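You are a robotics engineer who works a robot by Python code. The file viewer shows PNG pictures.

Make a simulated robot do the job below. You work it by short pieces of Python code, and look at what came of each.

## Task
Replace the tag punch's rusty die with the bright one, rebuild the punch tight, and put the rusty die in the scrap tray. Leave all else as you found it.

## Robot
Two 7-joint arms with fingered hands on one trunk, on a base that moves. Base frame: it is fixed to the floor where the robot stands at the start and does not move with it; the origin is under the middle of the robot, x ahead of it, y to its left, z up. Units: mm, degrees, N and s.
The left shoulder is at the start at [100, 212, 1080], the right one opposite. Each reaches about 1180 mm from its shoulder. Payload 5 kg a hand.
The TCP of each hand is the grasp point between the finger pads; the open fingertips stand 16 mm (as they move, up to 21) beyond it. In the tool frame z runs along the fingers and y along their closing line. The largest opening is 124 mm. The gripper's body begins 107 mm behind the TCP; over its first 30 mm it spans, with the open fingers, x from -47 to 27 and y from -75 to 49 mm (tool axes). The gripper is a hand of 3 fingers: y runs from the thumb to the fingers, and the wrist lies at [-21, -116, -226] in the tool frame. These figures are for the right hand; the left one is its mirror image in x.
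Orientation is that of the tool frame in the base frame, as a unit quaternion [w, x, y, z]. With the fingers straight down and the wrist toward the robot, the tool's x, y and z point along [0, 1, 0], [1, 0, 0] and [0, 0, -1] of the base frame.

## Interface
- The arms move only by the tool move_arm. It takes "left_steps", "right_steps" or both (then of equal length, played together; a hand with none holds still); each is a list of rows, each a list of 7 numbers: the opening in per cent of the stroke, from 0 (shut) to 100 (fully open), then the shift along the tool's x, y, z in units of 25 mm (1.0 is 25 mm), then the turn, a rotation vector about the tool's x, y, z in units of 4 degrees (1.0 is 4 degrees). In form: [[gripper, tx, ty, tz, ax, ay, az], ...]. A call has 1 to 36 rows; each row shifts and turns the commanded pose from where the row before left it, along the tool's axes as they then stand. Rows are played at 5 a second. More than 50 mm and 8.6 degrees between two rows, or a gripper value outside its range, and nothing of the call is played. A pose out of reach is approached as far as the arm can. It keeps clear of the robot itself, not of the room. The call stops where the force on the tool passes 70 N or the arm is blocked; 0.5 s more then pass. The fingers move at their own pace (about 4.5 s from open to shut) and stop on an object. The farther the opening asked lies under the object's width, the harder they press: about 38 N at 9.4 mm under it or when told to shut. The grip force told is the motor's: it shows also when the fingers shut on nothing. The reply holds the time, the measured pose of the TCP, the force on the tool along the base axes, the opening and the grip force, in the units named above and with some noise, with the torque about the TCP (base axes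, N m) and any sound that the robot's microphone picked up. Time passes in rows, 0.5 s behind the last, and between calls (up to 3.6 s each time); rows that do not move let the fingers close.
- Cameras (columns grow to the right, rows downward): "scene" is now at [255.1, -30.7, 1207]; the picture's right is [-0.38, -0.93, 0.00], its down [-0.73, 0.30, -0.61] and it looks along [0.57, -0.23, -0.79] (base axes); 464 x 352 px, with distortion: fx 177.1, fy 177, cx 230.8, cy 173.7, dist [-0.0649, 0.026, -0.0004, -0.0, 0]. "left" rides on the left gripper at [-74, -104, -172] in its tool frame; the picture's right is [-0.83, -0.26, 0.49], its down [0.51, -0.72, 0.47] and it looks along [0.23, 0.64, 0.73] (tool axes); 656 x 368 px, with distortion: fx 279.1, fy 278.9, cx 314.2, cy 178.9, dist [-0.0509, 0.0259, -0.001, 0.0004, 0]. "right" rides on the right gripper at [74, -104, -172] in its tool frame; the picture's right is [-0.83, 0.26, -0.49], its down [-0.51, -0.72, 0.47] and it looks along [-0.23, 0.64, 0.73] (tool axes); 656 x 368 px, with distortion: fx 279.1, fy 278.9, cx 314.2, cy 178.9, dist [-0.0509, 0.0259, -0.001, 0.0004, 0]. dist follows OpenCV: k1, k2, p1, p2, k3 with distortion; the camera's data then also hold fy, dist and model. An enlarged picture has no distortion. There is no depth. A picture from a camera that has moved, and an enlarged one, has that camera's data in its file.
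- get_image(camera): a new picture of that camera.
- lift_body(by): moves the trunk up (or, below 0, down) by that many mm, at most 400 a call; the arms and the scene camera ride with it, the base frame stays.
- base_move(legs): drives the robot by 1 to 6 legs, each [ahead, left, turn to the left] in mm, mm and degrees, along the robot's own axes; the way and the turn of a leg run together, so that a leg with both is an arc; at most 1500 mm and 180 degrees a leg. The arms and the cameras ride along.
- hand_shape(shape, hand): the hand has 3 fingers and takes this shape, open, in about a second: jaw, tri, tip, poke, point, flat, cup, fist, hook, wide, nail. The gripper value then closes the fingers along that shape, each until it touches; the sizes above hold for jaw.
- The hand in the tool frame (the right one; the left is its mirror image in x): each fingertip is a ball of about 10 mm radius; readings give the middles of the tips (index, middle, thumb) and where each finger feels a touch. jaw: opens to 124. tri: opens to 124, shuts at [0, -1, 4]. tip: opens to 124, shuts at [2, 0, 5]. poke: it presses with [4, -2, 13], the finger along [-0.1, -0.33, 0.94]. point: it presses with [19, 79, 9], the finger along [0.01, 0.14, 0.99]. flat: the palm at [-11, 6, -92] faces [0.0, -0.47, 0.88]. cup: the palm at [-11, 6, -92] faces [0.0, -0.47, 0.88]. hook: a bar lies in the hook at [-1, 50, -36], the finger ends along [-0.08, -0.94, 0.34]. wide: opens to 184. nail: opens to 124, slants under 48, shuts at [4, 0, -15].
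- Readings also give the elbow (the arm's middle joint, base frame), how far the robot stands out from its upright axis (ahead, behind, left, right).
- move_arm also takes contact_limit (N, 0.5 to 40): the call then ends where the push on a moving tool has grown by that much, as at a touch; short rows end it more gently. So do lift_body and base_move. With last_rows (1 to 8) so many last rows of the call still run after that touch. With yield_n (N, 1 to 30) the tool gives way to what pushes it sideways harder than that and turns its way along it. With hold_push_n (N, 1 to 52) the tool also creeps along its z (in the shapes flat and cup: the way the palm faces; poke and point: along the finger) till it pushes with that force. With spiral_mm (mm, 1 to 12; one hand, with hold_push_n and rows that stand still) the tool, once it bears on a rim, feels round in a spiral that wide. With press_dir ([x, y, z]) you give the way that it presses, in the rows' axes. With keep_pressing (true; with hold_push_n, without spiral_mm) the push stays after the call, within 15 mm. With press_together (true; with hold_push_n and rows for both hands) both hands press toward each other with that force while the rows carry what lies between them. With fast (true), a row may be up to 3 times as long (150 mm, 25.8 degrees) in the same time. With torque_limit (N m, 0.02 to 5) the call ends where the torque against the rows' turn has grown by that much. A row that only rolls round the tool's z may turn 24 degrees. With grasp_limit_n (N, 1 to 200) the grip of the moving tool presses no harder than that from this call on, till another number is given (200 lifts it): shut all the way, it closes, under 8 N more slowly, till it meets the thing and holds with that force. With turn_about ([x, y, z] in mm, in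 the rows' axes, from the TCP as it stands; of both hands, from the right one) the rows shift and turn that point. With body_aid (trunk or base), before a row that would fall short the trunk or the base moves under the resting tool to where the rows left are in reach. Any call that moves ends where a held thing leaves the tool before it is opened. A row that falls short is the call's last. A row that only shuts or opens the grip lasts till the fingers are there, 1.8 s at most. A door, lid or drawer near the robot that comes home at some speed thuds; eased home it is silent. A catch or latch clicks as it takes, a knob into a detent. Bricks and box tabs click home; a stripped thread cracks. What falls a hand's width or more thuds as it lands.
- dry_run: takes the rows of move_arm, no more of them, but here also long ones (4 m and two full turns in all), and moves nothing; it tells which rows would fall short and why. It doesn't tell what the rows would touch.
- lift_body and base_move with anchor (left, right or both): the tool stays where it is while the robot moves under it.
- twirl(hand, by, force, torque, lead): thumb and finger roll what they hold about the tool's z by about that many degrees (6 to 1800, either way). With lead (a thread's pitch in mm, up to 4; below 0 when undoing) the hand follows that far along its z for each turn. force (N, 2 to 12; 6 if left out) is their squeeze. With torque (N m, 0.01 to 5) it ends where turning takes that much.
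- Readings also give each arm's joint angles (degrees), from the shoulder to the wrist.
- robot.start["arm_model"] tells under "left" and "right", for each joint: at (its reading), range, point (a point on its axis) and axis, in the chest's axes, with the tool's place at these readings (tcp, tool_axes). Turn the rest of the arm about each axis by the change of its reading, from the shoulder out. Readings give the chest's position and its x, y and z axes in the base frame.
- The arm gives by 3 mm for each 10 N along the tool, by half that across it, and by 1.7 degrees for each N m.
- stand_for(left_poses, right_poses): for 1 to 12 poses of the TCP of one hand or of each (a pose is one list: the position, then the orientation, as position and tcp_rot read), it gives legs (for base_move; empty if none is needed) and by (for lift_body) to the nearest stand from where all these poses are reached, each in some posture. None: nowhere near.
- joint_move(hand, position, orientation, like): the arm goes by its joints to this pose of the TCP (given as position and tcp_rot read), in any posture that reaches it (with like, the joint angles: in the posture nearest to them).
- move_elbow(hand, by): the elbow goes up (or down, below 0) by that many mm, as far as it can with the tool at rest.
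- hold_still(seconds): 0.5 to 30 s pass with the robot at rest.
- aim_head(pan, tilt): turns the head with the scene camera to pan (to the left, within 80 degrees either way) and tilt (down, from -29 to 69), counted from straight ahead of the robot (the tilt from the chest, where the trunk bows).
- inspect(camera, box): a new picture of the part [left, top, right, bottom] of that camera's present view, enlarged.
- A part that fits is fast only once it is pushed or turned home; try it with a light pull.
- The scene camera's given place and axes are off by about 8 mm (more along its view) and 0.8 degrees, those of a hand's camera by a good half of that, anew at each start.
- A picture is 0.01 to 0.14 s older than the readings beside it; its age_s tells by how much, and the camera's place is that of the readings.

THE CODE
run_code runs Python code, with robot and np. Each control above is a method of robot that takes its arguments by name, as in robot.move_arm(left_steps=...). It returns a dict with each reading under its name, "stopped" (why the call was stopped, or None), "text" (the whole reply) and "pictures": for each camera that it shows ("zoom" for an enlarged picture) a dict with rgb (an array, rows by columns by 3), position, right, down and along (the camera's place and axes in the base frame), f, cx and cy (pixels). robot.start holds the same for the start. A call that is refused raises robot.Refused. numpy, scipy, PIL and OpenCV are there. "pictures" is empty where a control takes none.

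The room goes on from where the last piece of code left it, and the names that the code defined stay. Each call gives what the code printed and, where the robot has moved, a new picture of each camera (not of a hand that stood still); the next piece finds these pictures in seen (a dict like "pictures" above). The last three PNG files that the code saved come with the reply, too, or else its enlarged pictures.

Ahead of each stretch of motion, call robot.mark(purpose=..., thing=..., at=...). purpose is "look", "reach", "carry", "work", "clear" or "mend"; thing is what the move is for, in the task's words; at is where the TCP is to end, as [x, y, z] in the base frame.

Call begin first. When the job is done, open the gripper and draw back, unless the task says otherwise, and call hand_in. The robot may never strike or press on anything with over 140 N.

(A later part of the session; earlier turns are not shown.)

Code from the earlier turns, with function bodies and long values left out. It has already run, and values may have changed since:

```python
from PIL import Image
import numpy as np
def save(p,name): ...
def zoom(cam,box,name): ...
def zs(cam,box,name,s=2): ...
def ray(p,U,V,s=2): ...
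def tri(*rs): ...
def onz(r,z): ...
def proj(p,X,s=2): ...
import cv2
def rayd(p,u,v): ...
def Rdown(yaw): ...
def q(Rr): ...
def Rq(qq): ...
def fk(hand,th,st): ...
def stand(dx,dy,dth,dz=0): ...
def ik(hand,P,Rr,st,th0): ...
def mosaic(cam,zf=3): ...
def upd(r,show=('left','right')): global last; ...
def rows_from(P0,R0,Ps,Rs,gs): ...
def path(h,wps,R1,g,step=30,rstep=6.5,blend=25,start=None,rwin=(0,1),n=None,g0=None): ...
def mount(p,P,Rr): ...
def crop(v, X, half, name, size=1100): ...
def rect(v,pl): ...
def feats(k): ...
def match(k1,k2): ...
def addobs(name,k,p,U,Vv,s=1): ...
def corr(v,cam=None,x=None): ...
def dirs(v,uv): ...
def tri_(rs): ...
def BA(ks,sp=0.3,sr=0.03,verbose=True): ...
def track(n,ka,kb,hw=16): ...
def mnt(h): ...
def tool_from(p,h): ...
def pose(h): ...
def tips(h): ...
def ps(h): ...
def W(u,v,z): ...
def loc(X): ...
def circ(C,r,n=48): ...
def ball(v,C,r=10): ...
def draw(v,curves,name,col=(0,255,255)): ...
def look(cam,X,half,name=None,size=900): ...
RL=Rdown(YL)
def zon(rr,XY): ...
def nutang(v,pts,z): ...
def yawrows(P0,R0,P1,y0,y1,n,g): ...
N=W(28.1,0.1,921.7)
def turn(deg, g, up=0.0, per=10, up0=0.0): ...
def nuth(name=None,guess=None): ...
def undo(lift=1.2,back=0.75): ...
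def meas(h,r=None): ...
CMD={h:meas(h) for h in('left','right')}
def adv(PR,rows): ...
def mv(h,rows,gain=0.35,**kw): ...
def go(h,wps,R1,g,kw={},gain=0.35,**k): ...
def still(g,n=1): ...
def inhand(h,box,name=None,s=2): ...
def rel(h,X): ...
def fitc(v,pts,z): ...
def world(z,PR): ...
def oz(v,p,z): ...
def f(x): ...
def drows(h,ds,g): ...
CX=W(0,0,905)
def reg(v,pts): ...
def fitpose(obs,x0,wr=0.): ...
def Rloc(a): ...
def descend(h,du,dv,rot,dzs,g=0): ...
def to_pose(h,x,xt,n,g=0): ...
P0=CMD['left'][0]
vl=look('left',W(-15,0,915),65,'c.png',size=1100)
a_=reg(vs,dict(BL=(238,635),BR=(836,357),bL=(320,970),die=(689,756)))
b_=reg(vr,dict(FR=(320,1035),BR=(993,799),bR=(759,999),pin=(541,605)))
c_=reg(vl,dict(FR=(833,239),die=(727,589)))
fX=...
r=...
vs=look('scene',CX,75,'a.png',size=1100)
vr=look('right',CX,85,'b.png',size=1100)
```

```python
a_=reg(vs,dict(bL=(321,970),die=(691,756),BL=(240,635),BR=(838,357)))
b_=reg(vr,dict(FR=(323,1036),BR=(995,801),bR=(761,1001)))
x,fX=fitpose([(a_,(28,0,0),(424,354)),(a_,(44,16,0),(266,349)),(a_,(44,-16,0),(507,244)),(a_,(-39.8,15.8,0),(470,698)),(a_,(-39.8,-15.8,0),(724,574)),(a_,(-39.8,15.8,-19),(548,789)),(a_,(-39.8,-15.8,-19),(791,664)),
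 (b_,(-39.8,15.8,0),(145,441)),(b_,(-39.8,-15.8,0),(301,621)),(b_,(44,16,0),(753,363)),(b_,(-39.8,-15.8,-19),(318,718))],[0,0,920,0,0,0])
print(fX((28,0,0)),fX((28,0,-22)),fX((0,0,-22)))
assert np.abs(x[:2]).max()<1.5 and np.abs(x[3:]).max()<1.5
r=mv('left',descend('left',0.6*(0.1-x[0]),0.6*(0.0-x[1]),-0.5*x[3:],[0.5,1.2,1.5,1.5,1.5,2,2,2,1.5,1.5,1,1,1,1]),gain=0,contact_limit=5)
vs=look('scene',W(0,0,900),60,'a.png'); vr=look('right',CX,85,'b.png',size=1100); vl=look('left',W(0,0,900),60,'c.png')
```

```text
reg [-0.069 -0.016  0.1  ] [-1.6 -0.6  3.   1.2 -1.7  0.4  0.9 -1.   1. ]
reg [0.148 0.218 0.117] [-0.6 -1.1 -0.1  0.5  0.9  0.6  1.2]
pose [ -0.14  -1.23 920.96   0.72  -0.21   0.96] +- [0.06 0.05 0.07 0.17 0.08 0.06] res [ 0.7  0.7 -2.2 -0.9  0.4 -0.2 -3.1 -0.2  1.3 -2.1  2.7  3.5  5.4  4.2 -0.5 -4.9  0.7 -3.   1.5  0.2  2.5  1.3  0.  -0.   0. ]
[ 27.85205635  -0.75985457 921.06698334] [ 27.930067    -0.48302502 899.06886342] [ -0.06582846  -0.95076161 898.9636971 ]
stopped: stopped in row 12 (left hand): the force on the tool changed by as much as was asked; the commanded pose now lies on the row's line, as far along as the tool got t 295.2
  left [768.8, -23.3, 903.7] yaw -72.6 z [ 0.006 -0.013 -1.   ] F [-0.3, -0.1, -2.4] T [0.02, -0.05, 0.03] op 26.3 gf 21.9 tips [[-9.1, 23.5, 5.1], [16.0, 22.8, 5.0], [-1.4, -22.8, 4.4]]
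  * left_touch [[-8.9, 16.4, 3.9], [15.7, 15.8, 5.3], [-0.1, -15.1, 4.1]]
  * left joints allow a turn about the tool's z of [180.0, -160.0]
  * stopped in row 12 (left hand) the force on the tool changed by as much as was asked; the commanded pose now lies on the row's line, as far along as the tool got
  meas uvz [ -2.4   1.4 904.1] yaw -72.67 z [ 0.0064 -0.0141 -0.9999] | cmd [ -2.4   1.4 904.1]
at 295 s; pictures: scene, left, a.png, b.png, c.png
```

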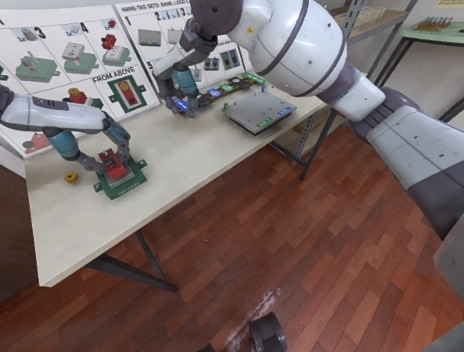

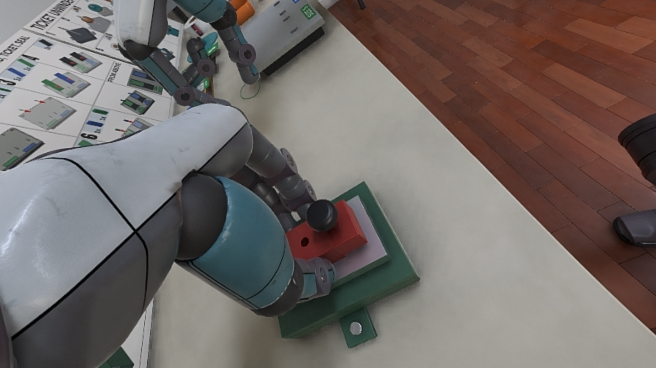

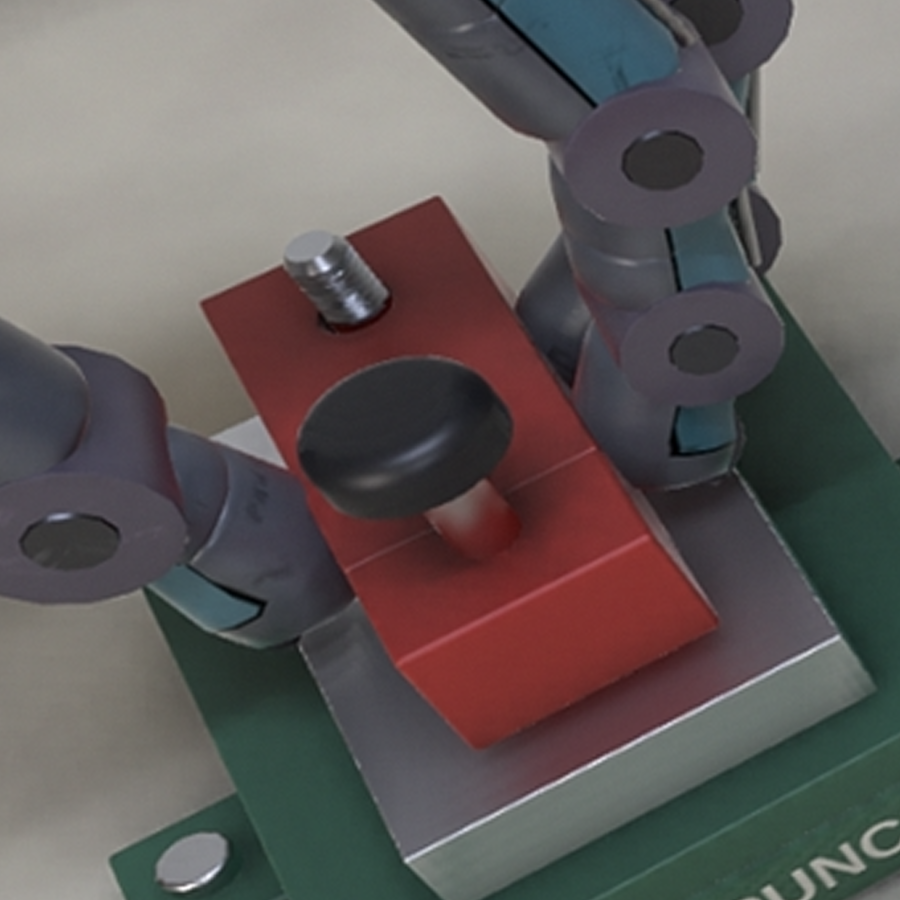

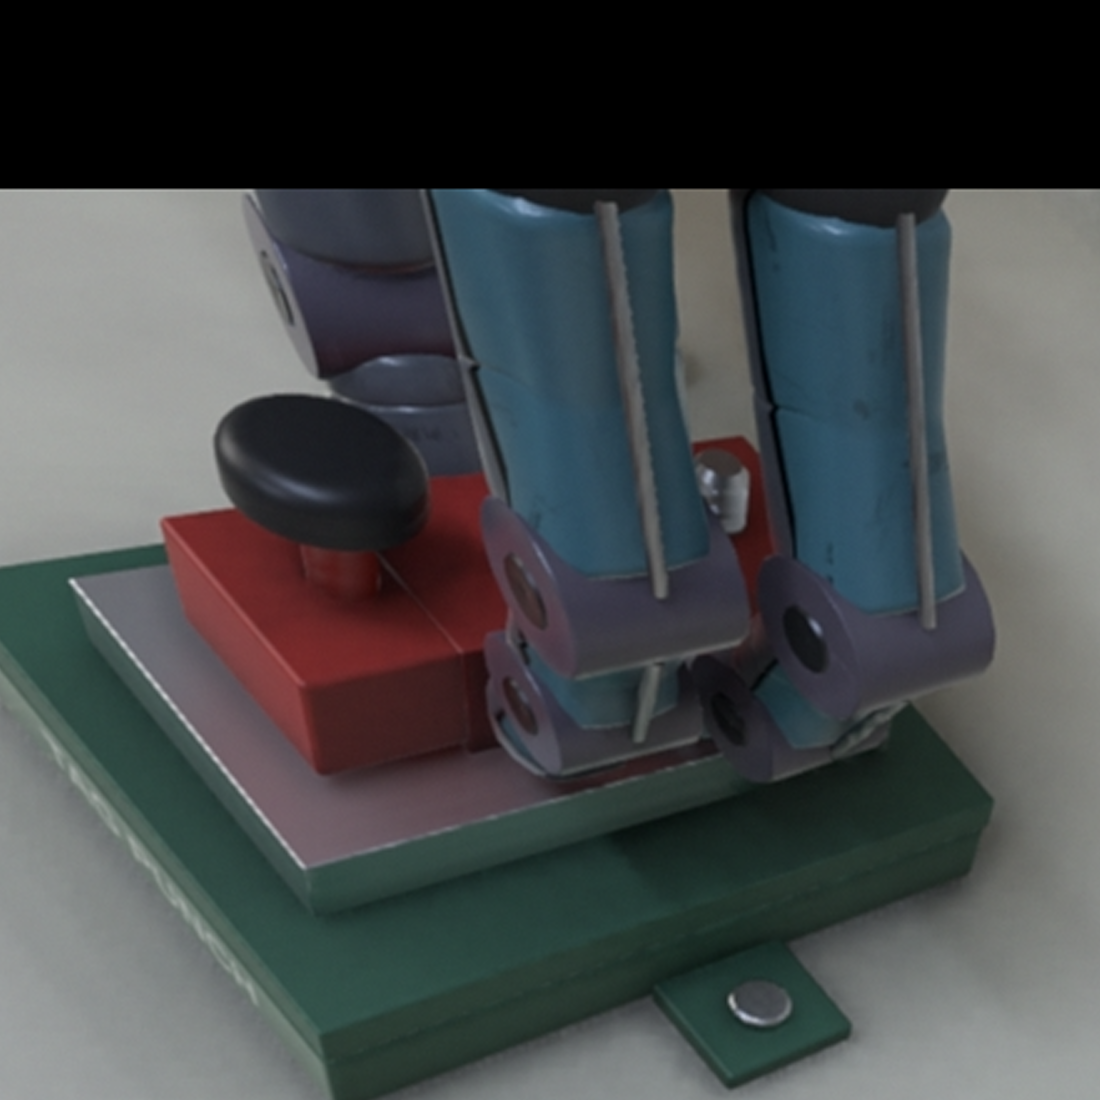

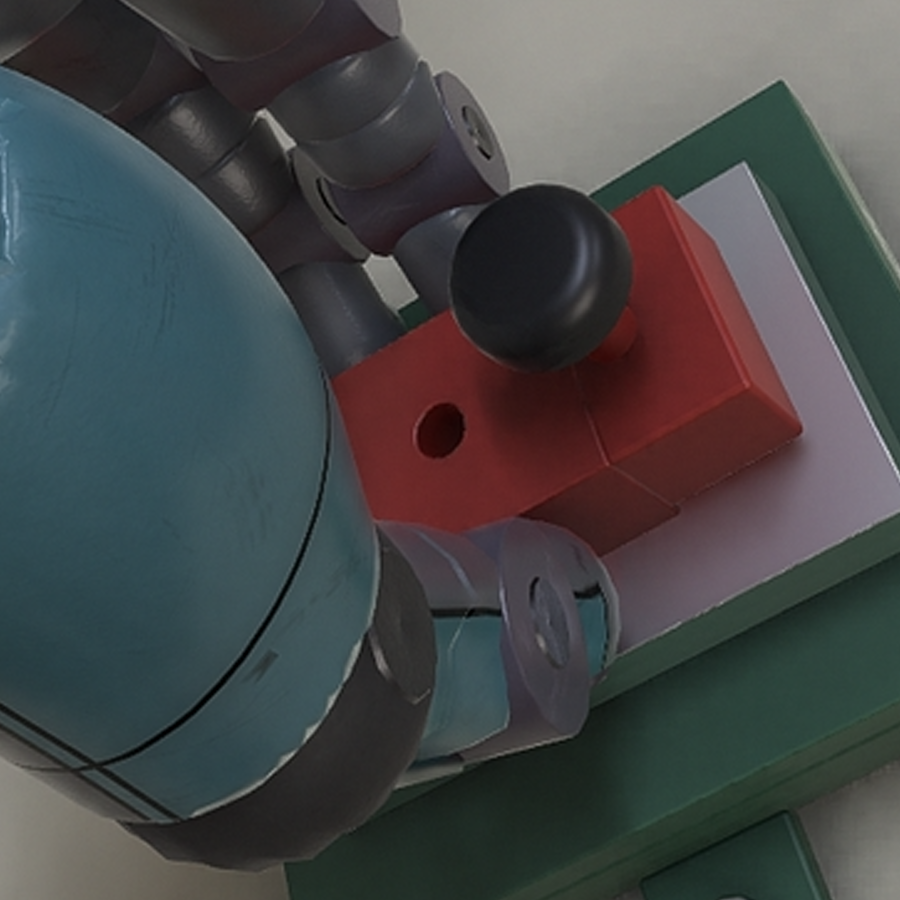

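```python
robot.mark(purpose='clear',thing='red head of the tag punch',at=W(-2,1,950).tolist())
r=mv('left',[[34,0,0,0.3/25,0,0,0]]+still(34),gain=0)
P0=CMD['left'][0]; RT=Rdown(-14)
robot.mark(purpose='reach',thing='nut of the tag punch',at=W(71,101,867).tolist())
rows=path('left',[[P0[0],P0[1],957],W(71,101,957),W(71,101,925)],RT,50,start=CMD['left'],step=22,blend=24,g0=34,rwin=(0.28,1))
print(robot.dry_run(left_steps=rows)['text'])
r=mv('left',rows)
r=upd(robot.hand_shape(shape='tip',hand='left'),('left',)); print(r['left_joint angles'],r['left_elbow'])
vs=look('scene',W(0,0,900),60,'a.png'); vr=look('right',CX,85,'b.png',size=1100); vl=look('left',W(71,101,862),35,'c.png'); stud_s=look('scene',N,50); stud_r=look('right',N,50)
```

```text
stopped: None t 296.8
  left [770.2, -23.8, 902.7] yaw -72.6 z [ 0.006 -0.013 -1.   ] F [0.2, -0.3, 0.2] T [-0.02, 0.02, 0.04] op 42.3 gf 0.0 tips [[-9.4, 31.2, 5.1], [16.0, 31.0, 5.3], [-0.7, -31.6, 4.0]]
  * left joints allow a turn about the tool's z of [180.0, -160.0]
  meas uvz [ -0.8   0.6 903.4] yaw -72.61 z [ 0.0063 -0.0136 -0.9999] | cmd [ -2.4   1.4 903.8]
every row is in reach
left fingertips at the last pose, as now bent (base frame): [[834.0, 78.0, 920.0], [840.0, 102.0, 920.0], [775.0, 102.0, 921.0]]
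stopped: None t 300.2
  left [806.8, 93.8, 924.8] yaw -13.8 z [-0.002  0.003 -1.   ] F [0.0, 0.4, 0.1] T [-0.01, -0.02, -0.01] op 60.6 gf 0.1 tips [[-8.8, 40.2, 5.6], [16.0, 40.4, 5.0], [0.0, -41.2, 4.2]]
  * left joints allow a turn about the tool's z of [220.0, -120.0]
  meas uvz [ 72.5  99.9 925.1] yaw -13.83 z [-0.0014  0.0021 -1.    ] | cmd [ 71.5 100.6 925. ]
stopped: None t 301.1
  left [806.8, 93.8, 924.8] yaw -13.9 z [-0.004  0.005 -1.   ] F [0.0, -0.7, 0.0] T [-0.03, 0.01, -0.03] op 113.4 gf 0.0 tips [[-1.4, 66.2, 5.0], [12.9, -3.8, -52.7], [-1.0, -71.3, 2.8]]
[144.5, 70.7, -99.2, 130.6, 71.5, -67.1, 50.9] [445.8, 502.7, 1129.0]
at 304 s; pictures: scene, left, a.png, b.png, c.png
```

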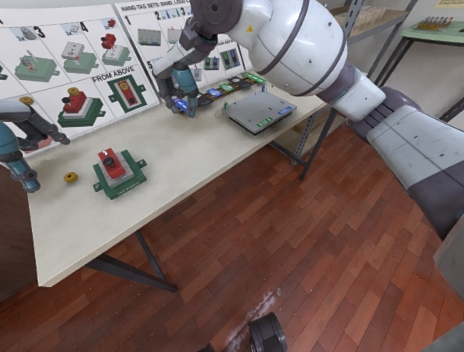

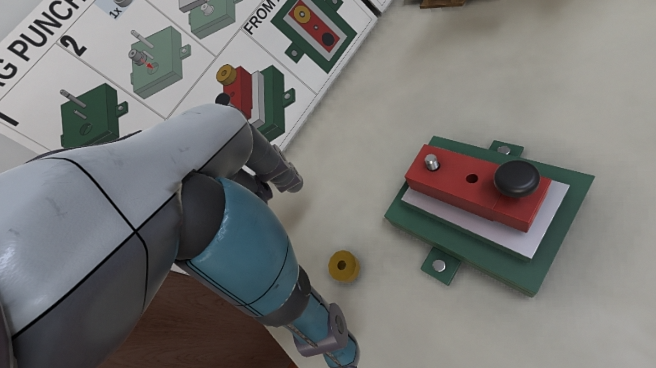

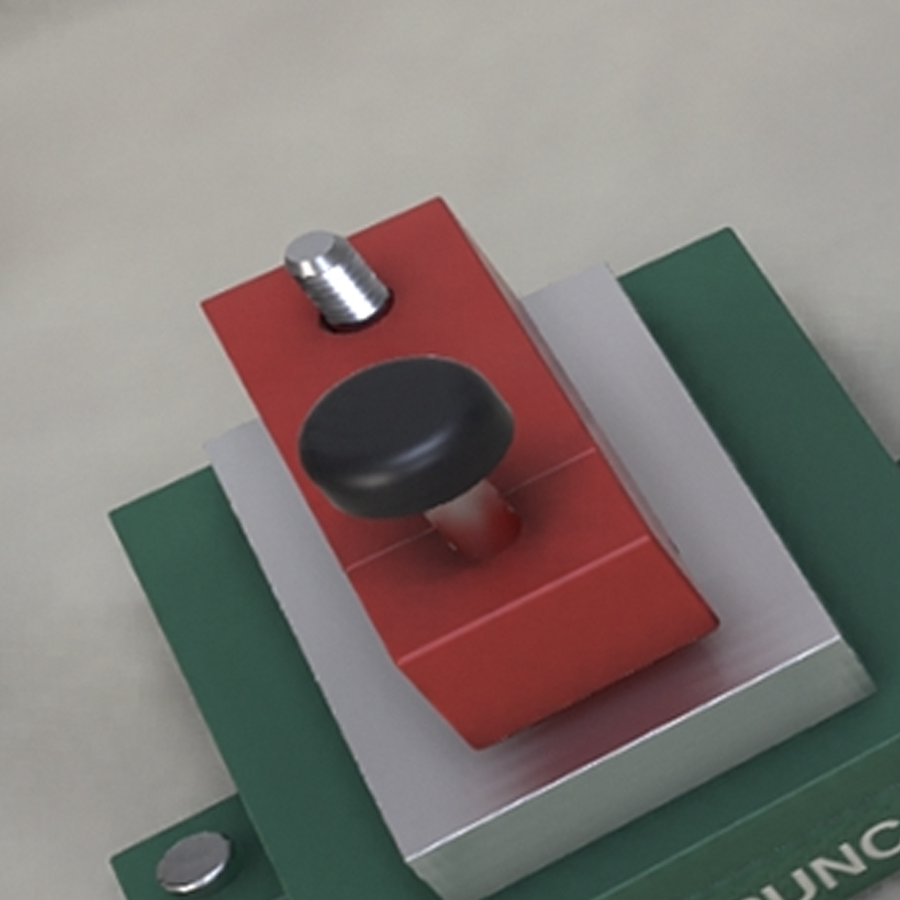

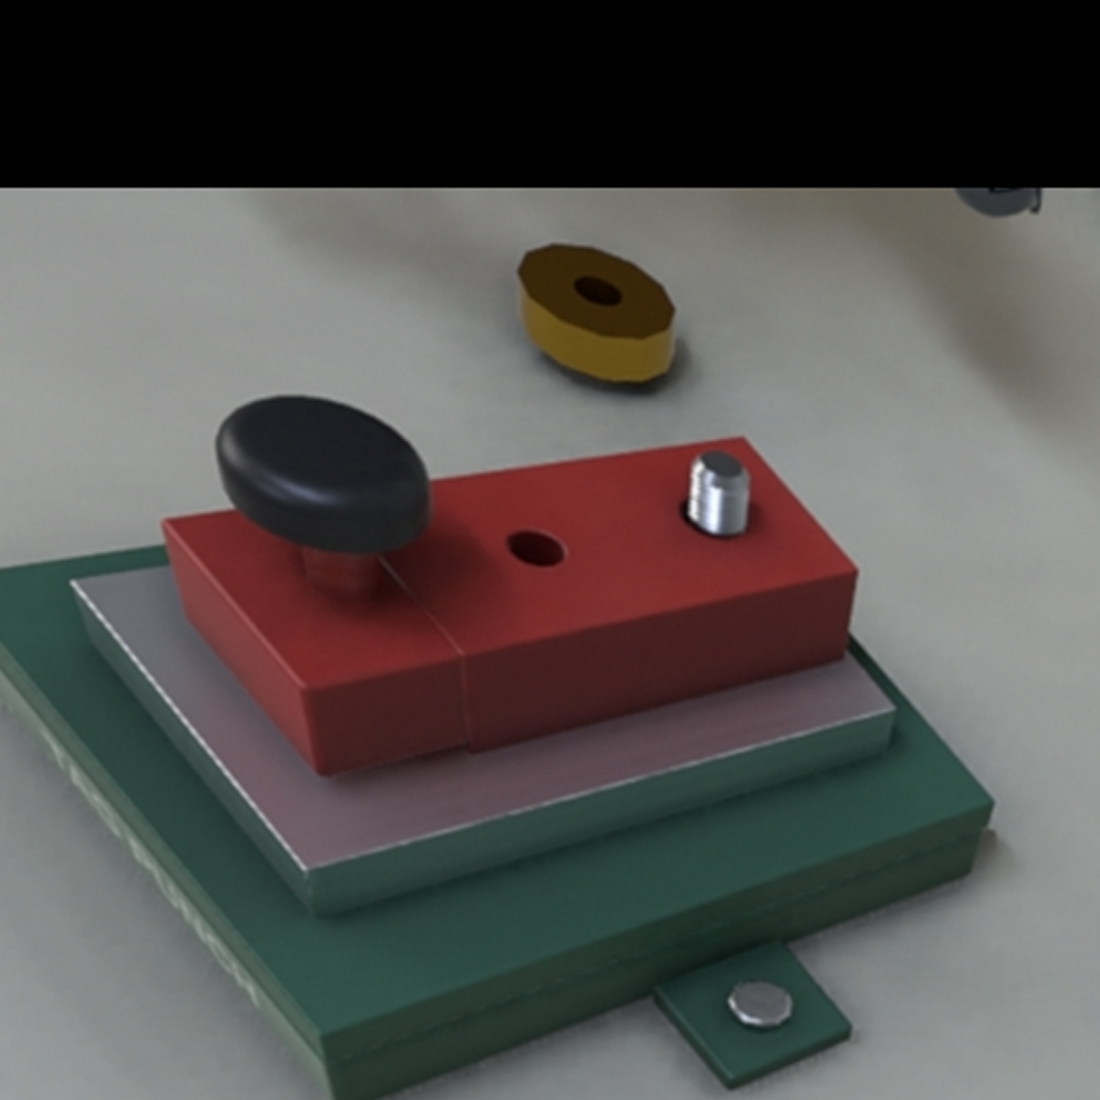

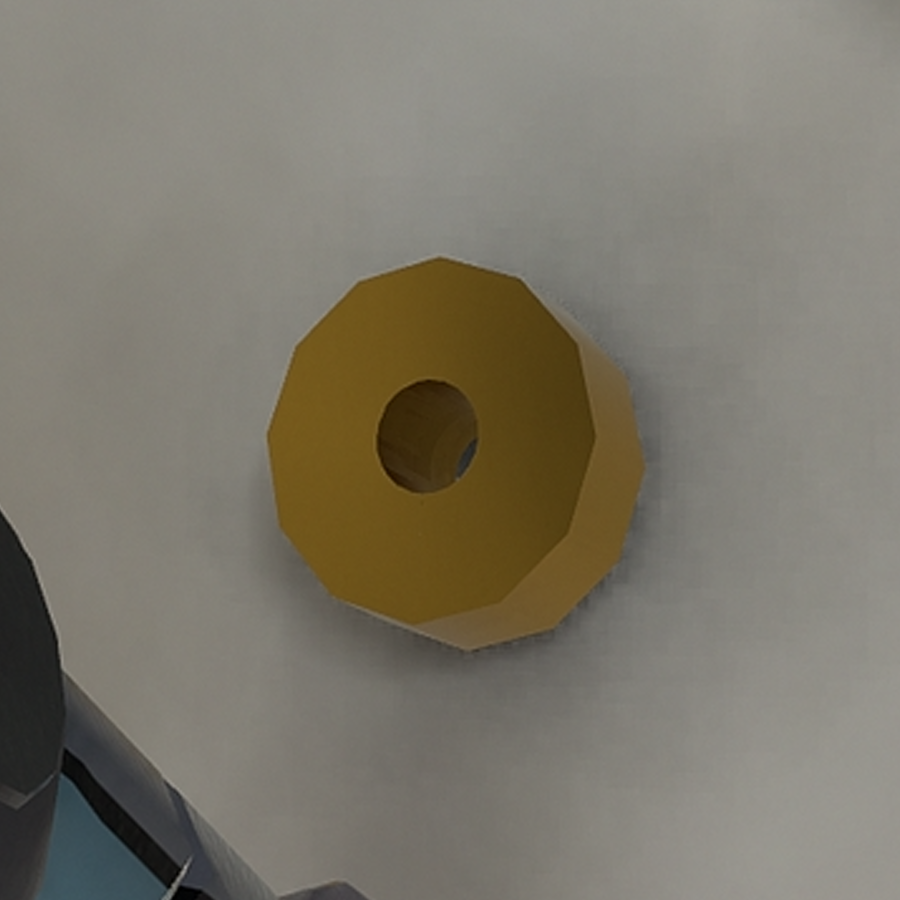

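```python
c,rad,angs=nutang(vl,[(441,257),(520,277),(578,345),(596,437),(569,531),(501,602),(412,625),(333,597),(279,527),(267,435),(295,345),(359,281)],865); print(c,rad,angs)
am=np.degrees(np.angle(np.exp(1j*np.radians(angs*12)).mean()))/12
yf=[18.6+am+15+30*k for k in range(-4,2)]; yf=min(yf,key=lambda y:abs(y+20)); print('flat yaw',yf)
RG=Rdown(yf); lo=np.array([-1.0,0,0])
d=rel('left',W(c[0],c[1],865))-RG.apply(lo); print(d)
tgt=CMD['left'][0]+np.r_[d[:2],0]; tgt[2]=868
r=go('left',[tgt+[0,0,20],tgt],RG,31,n=14,gain=0.2)
NB=[265,205,350,285]
vs=look('scene',W(72,100,860),45,'a.png'); in0=inhand('left',NB,'b.png')
```

```text
[ 71.7  101.04] 13.98 [1.5 2.1 1.4 1.6 2.5 2.1 1.5 2.1 2.  1.9 1.7 1.8]
flat yaw -24.55007864042654
[ -1.33318479   1.61481879 -60.50662322]
stopped: None t 308.9
  left [803.6, 95.5, 867.3] yaw -24.4 z [-0.     0.004 -1.   ] F [0.8, -0.1, -0.5] T [-0.02, -0.02, 0.01] op 37.5 gf 0.1 tips [[-1.6, 28.5, 5.0], [12.9, -3.6, -55.8], [-0.2, -29.9, 4.2]]
  * left joints allow a turn about the tool's z of [210.0, -130.0]
  meas uvz [ 69.6 102.3 867.3] yaw -24.37 z [-0.0001  0.0037 -1.    ] | cmd [ 70.5 102.5 867.9]
at 309 s; pictures: scene, left, a.png, b.png
```

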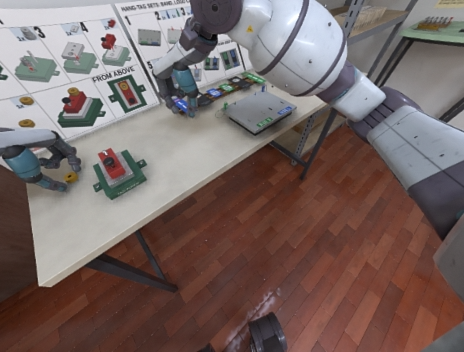

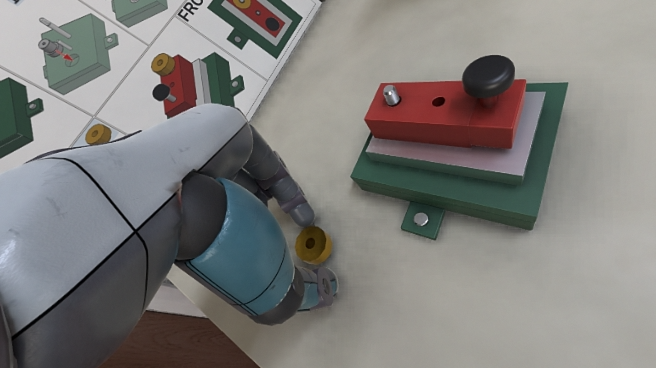

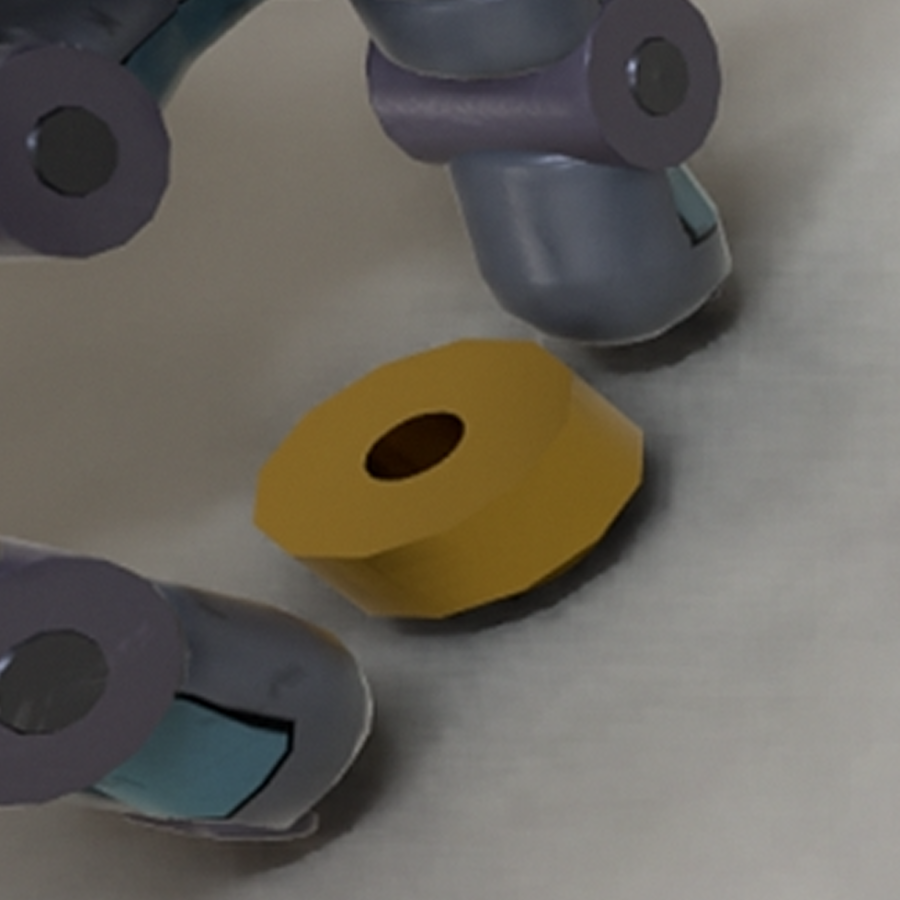

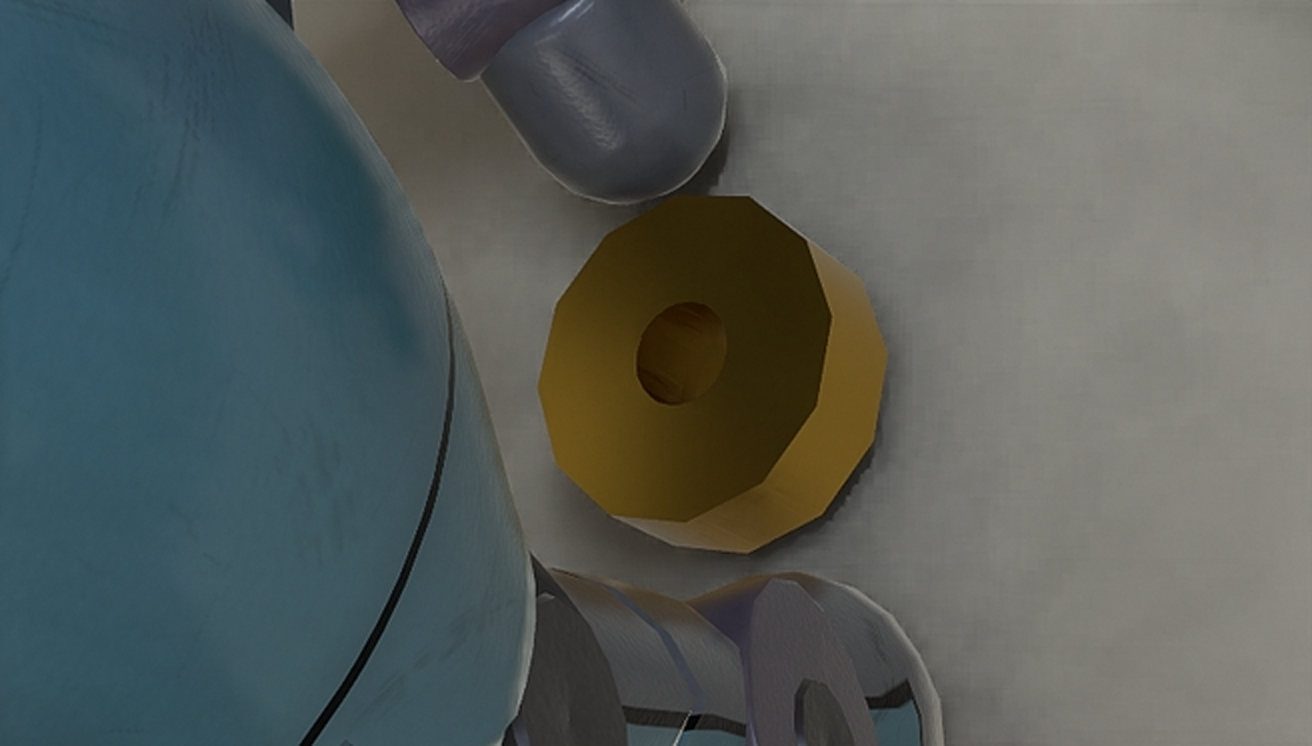

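```python
nt=onz(ray(in0,682,353,1),2.3); print('nut in tool',nt)
r=mv('left',[[25,np.clip(nt[0]+1.0,-1.5,1.5)/25,0,0.7/25,0,0,0]]+still(0,2),gain=0,grasp_limit_n=8)
in1=inhand('left',NB)
robot.mark(purpose='carry',thing='nut of the tag punch',at=W(28,0,929).tolist())
assert 17<r['left_opening']<30
P0=CMD['left'][0]; Ps=W(27.8,0,0)-RT.apply(lo)
r=go('left',[[P0[0],P0[1],955],Ps+[0,0,955],Ps+[0,0,938]],RT,0,step=18,blend=30)
vs=look('scene',N,50,'a.png'); vr=look('right',N,50,'b.png'); in2=inhand('left',NB,'c.png')
```

```text
nut in tool [-1.4  0.3  2.3]
stopped: None t 310.5
  left [804.0, 96.2, 866.6] yaw -24.4 z [ 0.002  0.004 -1.   ] F [0.7, -0.4, 1.0] T [0.02, -0.02, 0.01] op 26.7 gf 8.3 tips [[-2.0, 20.0, 5.1], [12.3, -3.8, -67.8], [0.1, -21.5, 2.9]]
  * left_mean force [-0.44, -0.15, -0.04]
  * left_touch [[-1.2, 12.7, 4.7], None, [-1.9, -14.3, 2.7]]
  * right_mean force [-0.07, -0.18, 0.07]
  * left joints allow a turn about the tool's z of [210.0, -130.0]
  meas uvz [ 69.9 103.7 866.5] yaw -24.32 z [ 0.0011  0.0038 -1.    ] | cmd [ 70.3 102.2 867.2]
stopped: None t 313.5
  left [797.2, -11.9, 937.2] yaw -14.2 z [-0.006 -0.002 -1.   ] F [-0.5, -0.1, -0.6] T [-0.01, 0.0, -0.02] op 25.9 gf 8.2 tips [[-2.0, 19.7, 4.2], [11.6, -2.7, -69.7], [-1.0, -22.1, 2.6]]
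  * left_touch [[-0.4, 11.9, 4.8], None, [-1.4, -14.7, 2.8]]
  * left joints allow a turn about the tool's z of [230.0, -110.0]
  meas uvz [ 28.8   2.4 937.6] yaw -14.21 z [-0.0059 -0.002  -1.    ] | cmd [ 28.5   1.4 937.8]
at 314 s; pictures: scene, left, a.png, b.png, c.png
```

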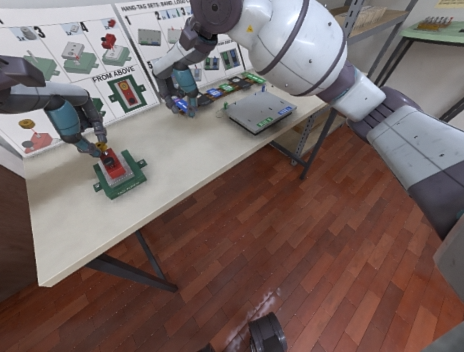

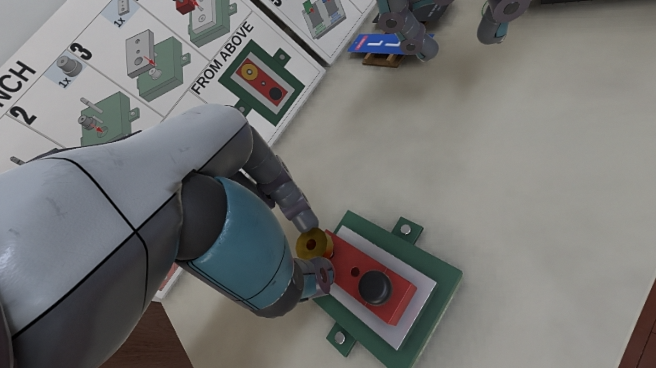

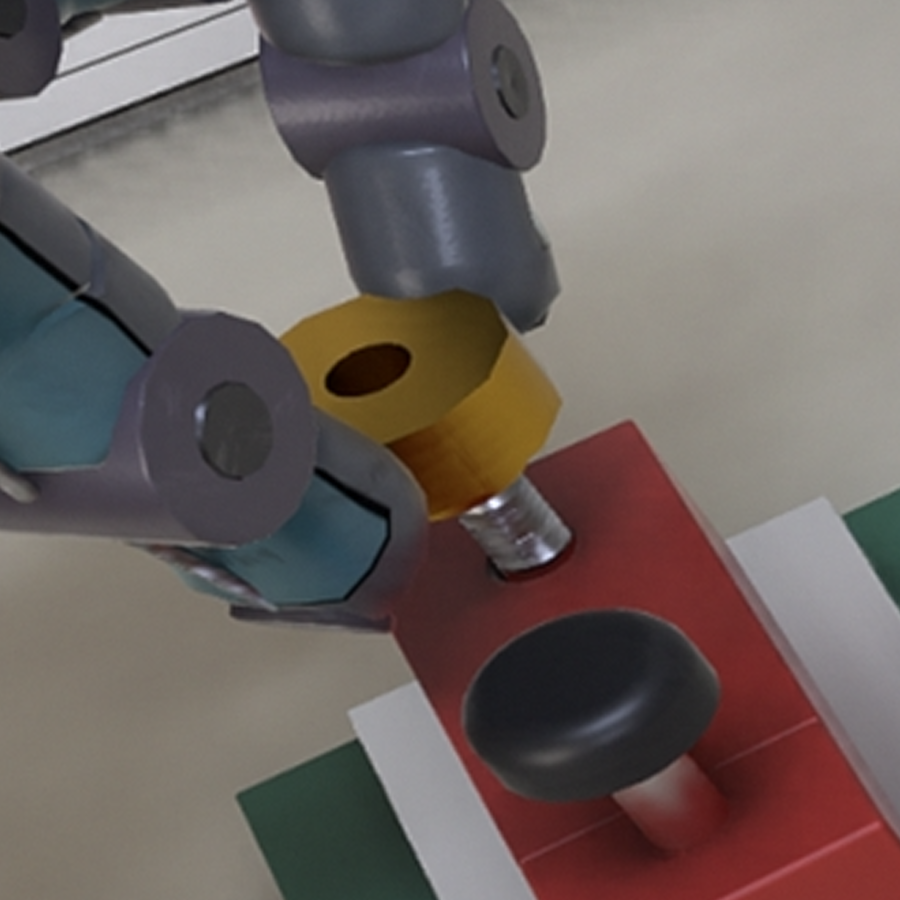

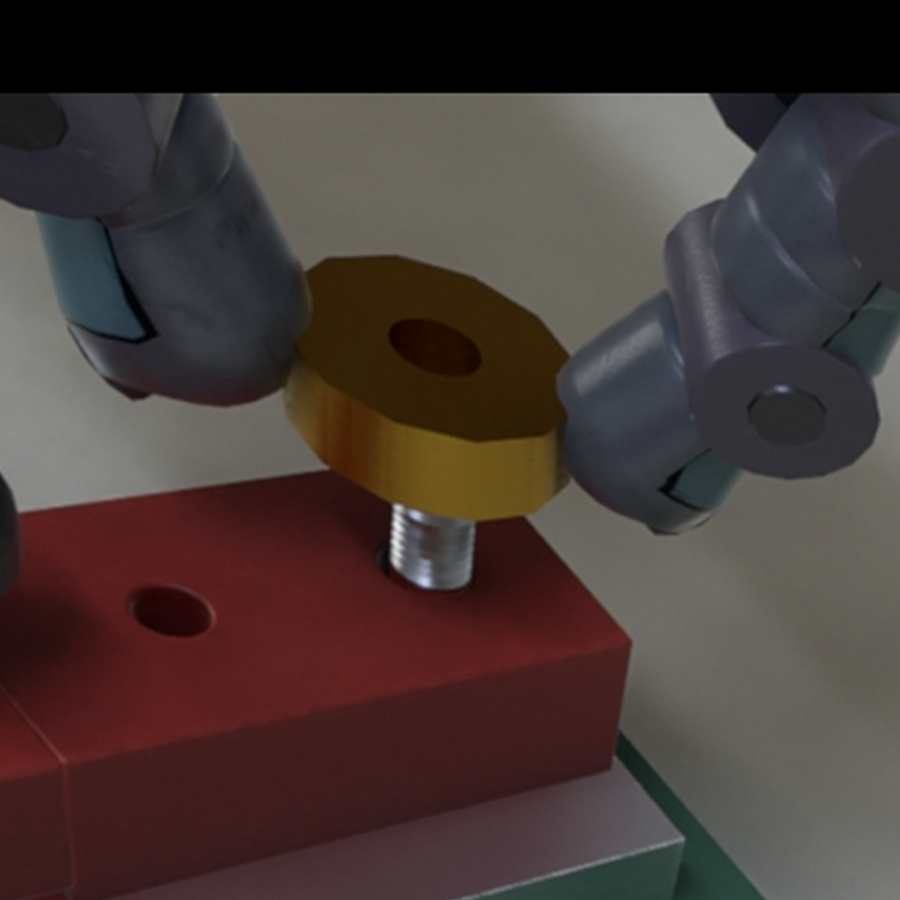

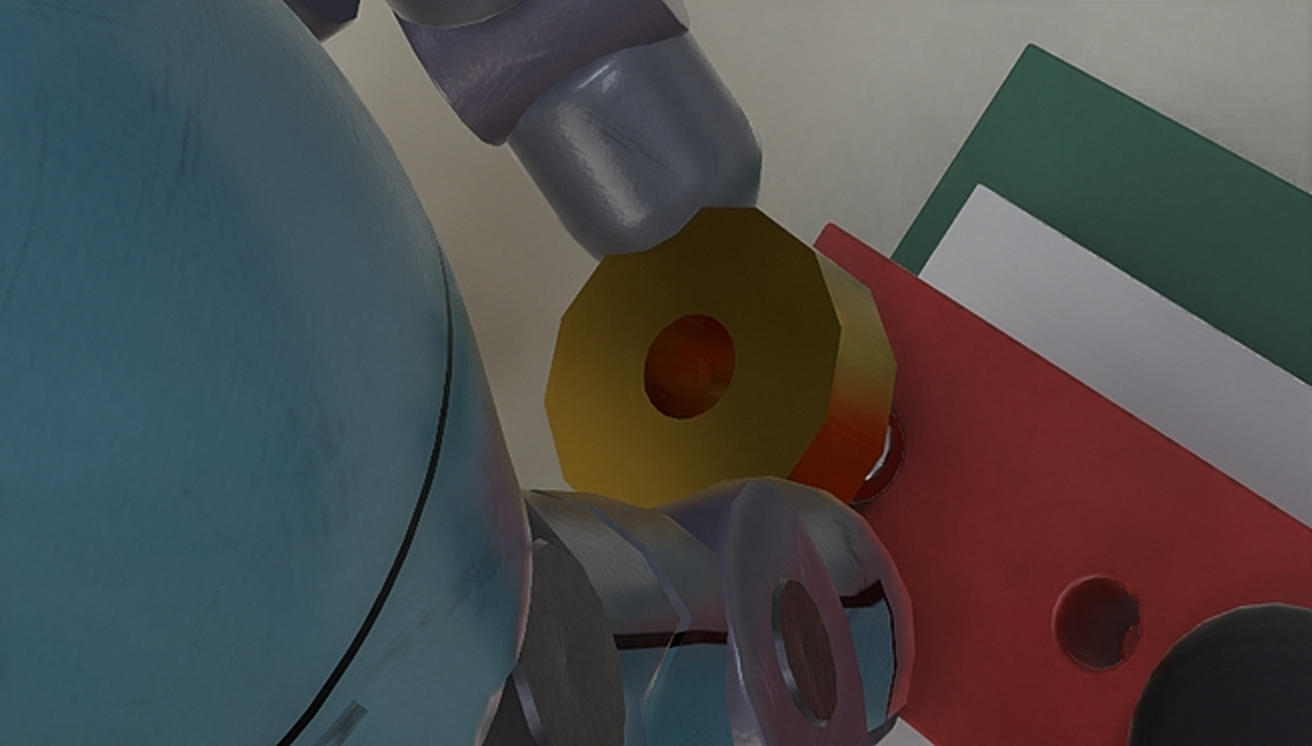

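```python
def shift(a,b,box):
    ga,gb=[cv2.cvtColor(v['rgb'],cv2.COLOR_RGB2GRAY) for v in(a,b)]; l,t,r_,b_=box
    s=cv2.matchTemplate(ga[t-15:b_+15,l-15:r_+15],gb[t:b_,l:r_],cv2.TM_CCOEFF_NORMED); j,i=np.unravel_index(s.argmax(),s.shape); return np.array([i-15,j-15]),s.max()
print(shift(vs,stud_s,(195,765,295,865)),shift(vr,stud_r,(580,720,740,880)))
im=np.hstack([stud_s['rgb'][400:620,390:610],stud_r['rgb'][400:620,330:550]]); Image.fromarray(im).resize((1320,660),Image.BICUBIC).save('a.png')
```

```text
(array([ 1, -1]), np.float32(0.9982092)) (array([1, 0]), np.float32(0.86417294))
at 314 s; pictures: a.png
```

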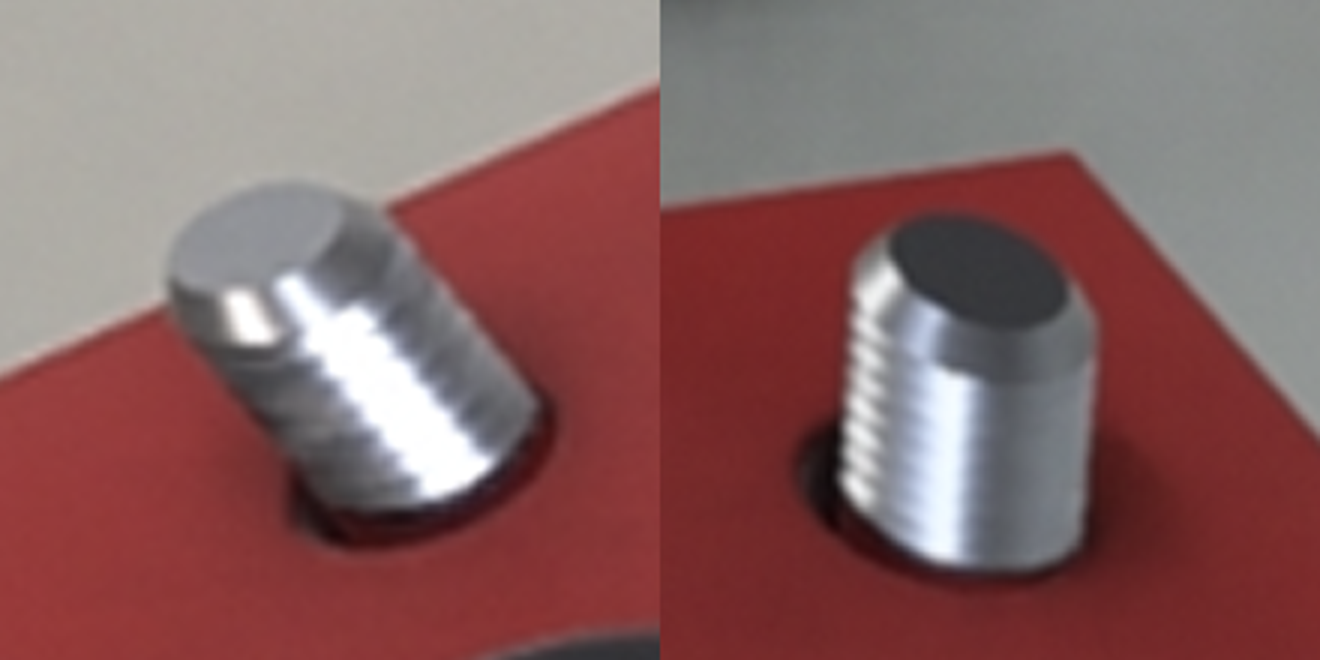

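```python
sS=np.array([390+255/3-.33,400+237/3-.33]); sR=np.array([330+(978-660)/3-.33,400+272/3-.33])
a_=reg(vs,dict(stud=sS+[1,-1])); b_=reg(vr,dict(stud=sR+[1,0])); c_=reg(world(in2,meas('left')),dict(BR=(1030,42)))
X,e=tri(ray(a_,368,370,1),ray(b_,435,347,1),ray(c_,689,366,1)); print(loc(X),e, loc(tri(ray(a_,368,370,1),ray(b_,435,347,1))[0]))
obs=[(a_,(0,0,0),(368,370)),(b_,(0,0,0),(435,347)),(c_,(0,0,0),(689,366))]
z0=X[2]; c0=loc(X)[:2]; ph=[]
cand=[(c_,p) for p in[(755,208),(813,251),(840,327),(828,418),(545,401),(563,318),(703,208)]]+[(b_,p) for p in[(329,257),(394,255),(473,277),(538,317),(476,441),(395,420),(328,378),(545,435)]]+[(a_,p) for p in[(507,332),(489,377),(445,417),(382,444)]]
an=[np.degrees(np.arctan2(*(oz(v,p,z0)-c0)[::-1])) for v,p in cand]; a0=np.degrees(np.angle(np.exp(1j*np.radians(np.array(an)*12)).mean()))/12
print(np.round((np.array(an)-a0+15)%30-15,1))
for (v,p),a in zip(cand,an):
    k=np.round((a-a0)/30)
    if abs(a-a0-30*k)<4: obs.append((v,(14*np.cos(np.radians(30*k)),14*np.sin(np.radians(30*k)),0),p))
x,fX=fitpose(obs,[*loc(X),0,0,a0]); print(fX((0,0,0)),fX((0,0,-15)))
```

```text
reg [-0.048 -0.011  0.   ] [-0.  0.  0.]
reg [ 0.179  0.247 -0.   ] [-0. -0. -0.]
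reg [ 0.008 -0.088 -0.   ] [ 0.  0. -0.]
[ 27.80149773   1.72241813 934.3       ] [0.1, 0.1, 0.1] [ 27.67482495   1.65953722 934.4       ]
[ 0.6  0.6  0.2 -0.5 -1.  -0.4 -8.2 -1.1  0.2 -1.2 -1.3 -0.5 -1.8 -1.9  1.5  1.6  1.1  4.3  8. ]
pose [ 27.9    1.74 934.33  -0.91   0.47  12.44] +- [0.04 0.03 0.04 0.22 0.22 0.1 ] res [-2.3 -0.6  1.2 -0.4  0.7 -0.3  1.  -1.1  1.4 -0.8  1.3  0.2 -1.2  0.   0.9  1.1  0.5 -0.5 -1.6 -0.   2.   0.1 -0.6  0.  -0.3 -0.6  1.7  0.1  2.5  1.  -2.1
  1.5 -1.2  0.3 -1.2  0.4 -3.6  0.5 -0.   0.   0. ]
[ 27.89587364   1.74256214 934.33072275] [ 27.79880049   1.49318667 919.33310999]
at 314 s; pictures: none, as the robot has not moved
```

```python
r=mv('left',descend('left',0.25,-1.5,(0.4,-0.2,0),[0.2,0.6,1,1.2,1.2,1.2,1.2,1,1,1,1,1]),gain=0,contact_limit=2.5)
print(nuth('a.png')); vr=look('right',N,50,'b.png'); in3=inhand('left',NB,'c.png')
```

```text
stopped: stopped in row 10 (left hand): the force on the tool changed by as much as was asked; the commanded pose now lies on the row's line, as far along as the tool got t 316.1
  left [798.1, -14.2, 928.1] yaw -13.8 z [-0.002  0.006 -1.   ] F [-1.0, 0.6, -2.3] T [-0.03, 0.01, -0.01] op 26.0 gf 8.1 tips [[-2.0, 19.7, 4.2], [12.4, -2.6, -71.3], [-1.0, -22.1, 2.6]]
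  * left_touch [[-1.2, 11.7, 3.8], None, [-2.2, -13.9, 2.7]]
  * left joints allow a turn about the tool's z of [230.0, -110.0]
  * stopped in row 10 (left hand) the force on the tool changed by as much as was asked; the commanded pose now lies on the row's line, as far along as the tool got
  meas uvz [ 29.2   0.5 928.9] yaw -13.74 z [-0.0026  0.0062 -1.    ] | cmd [ 29.2   0.5 928.9]
(5.23, 88, [0, 3], 0.99)
at 316 s; pictures: scene, left, a.png, b.png, c.png
```

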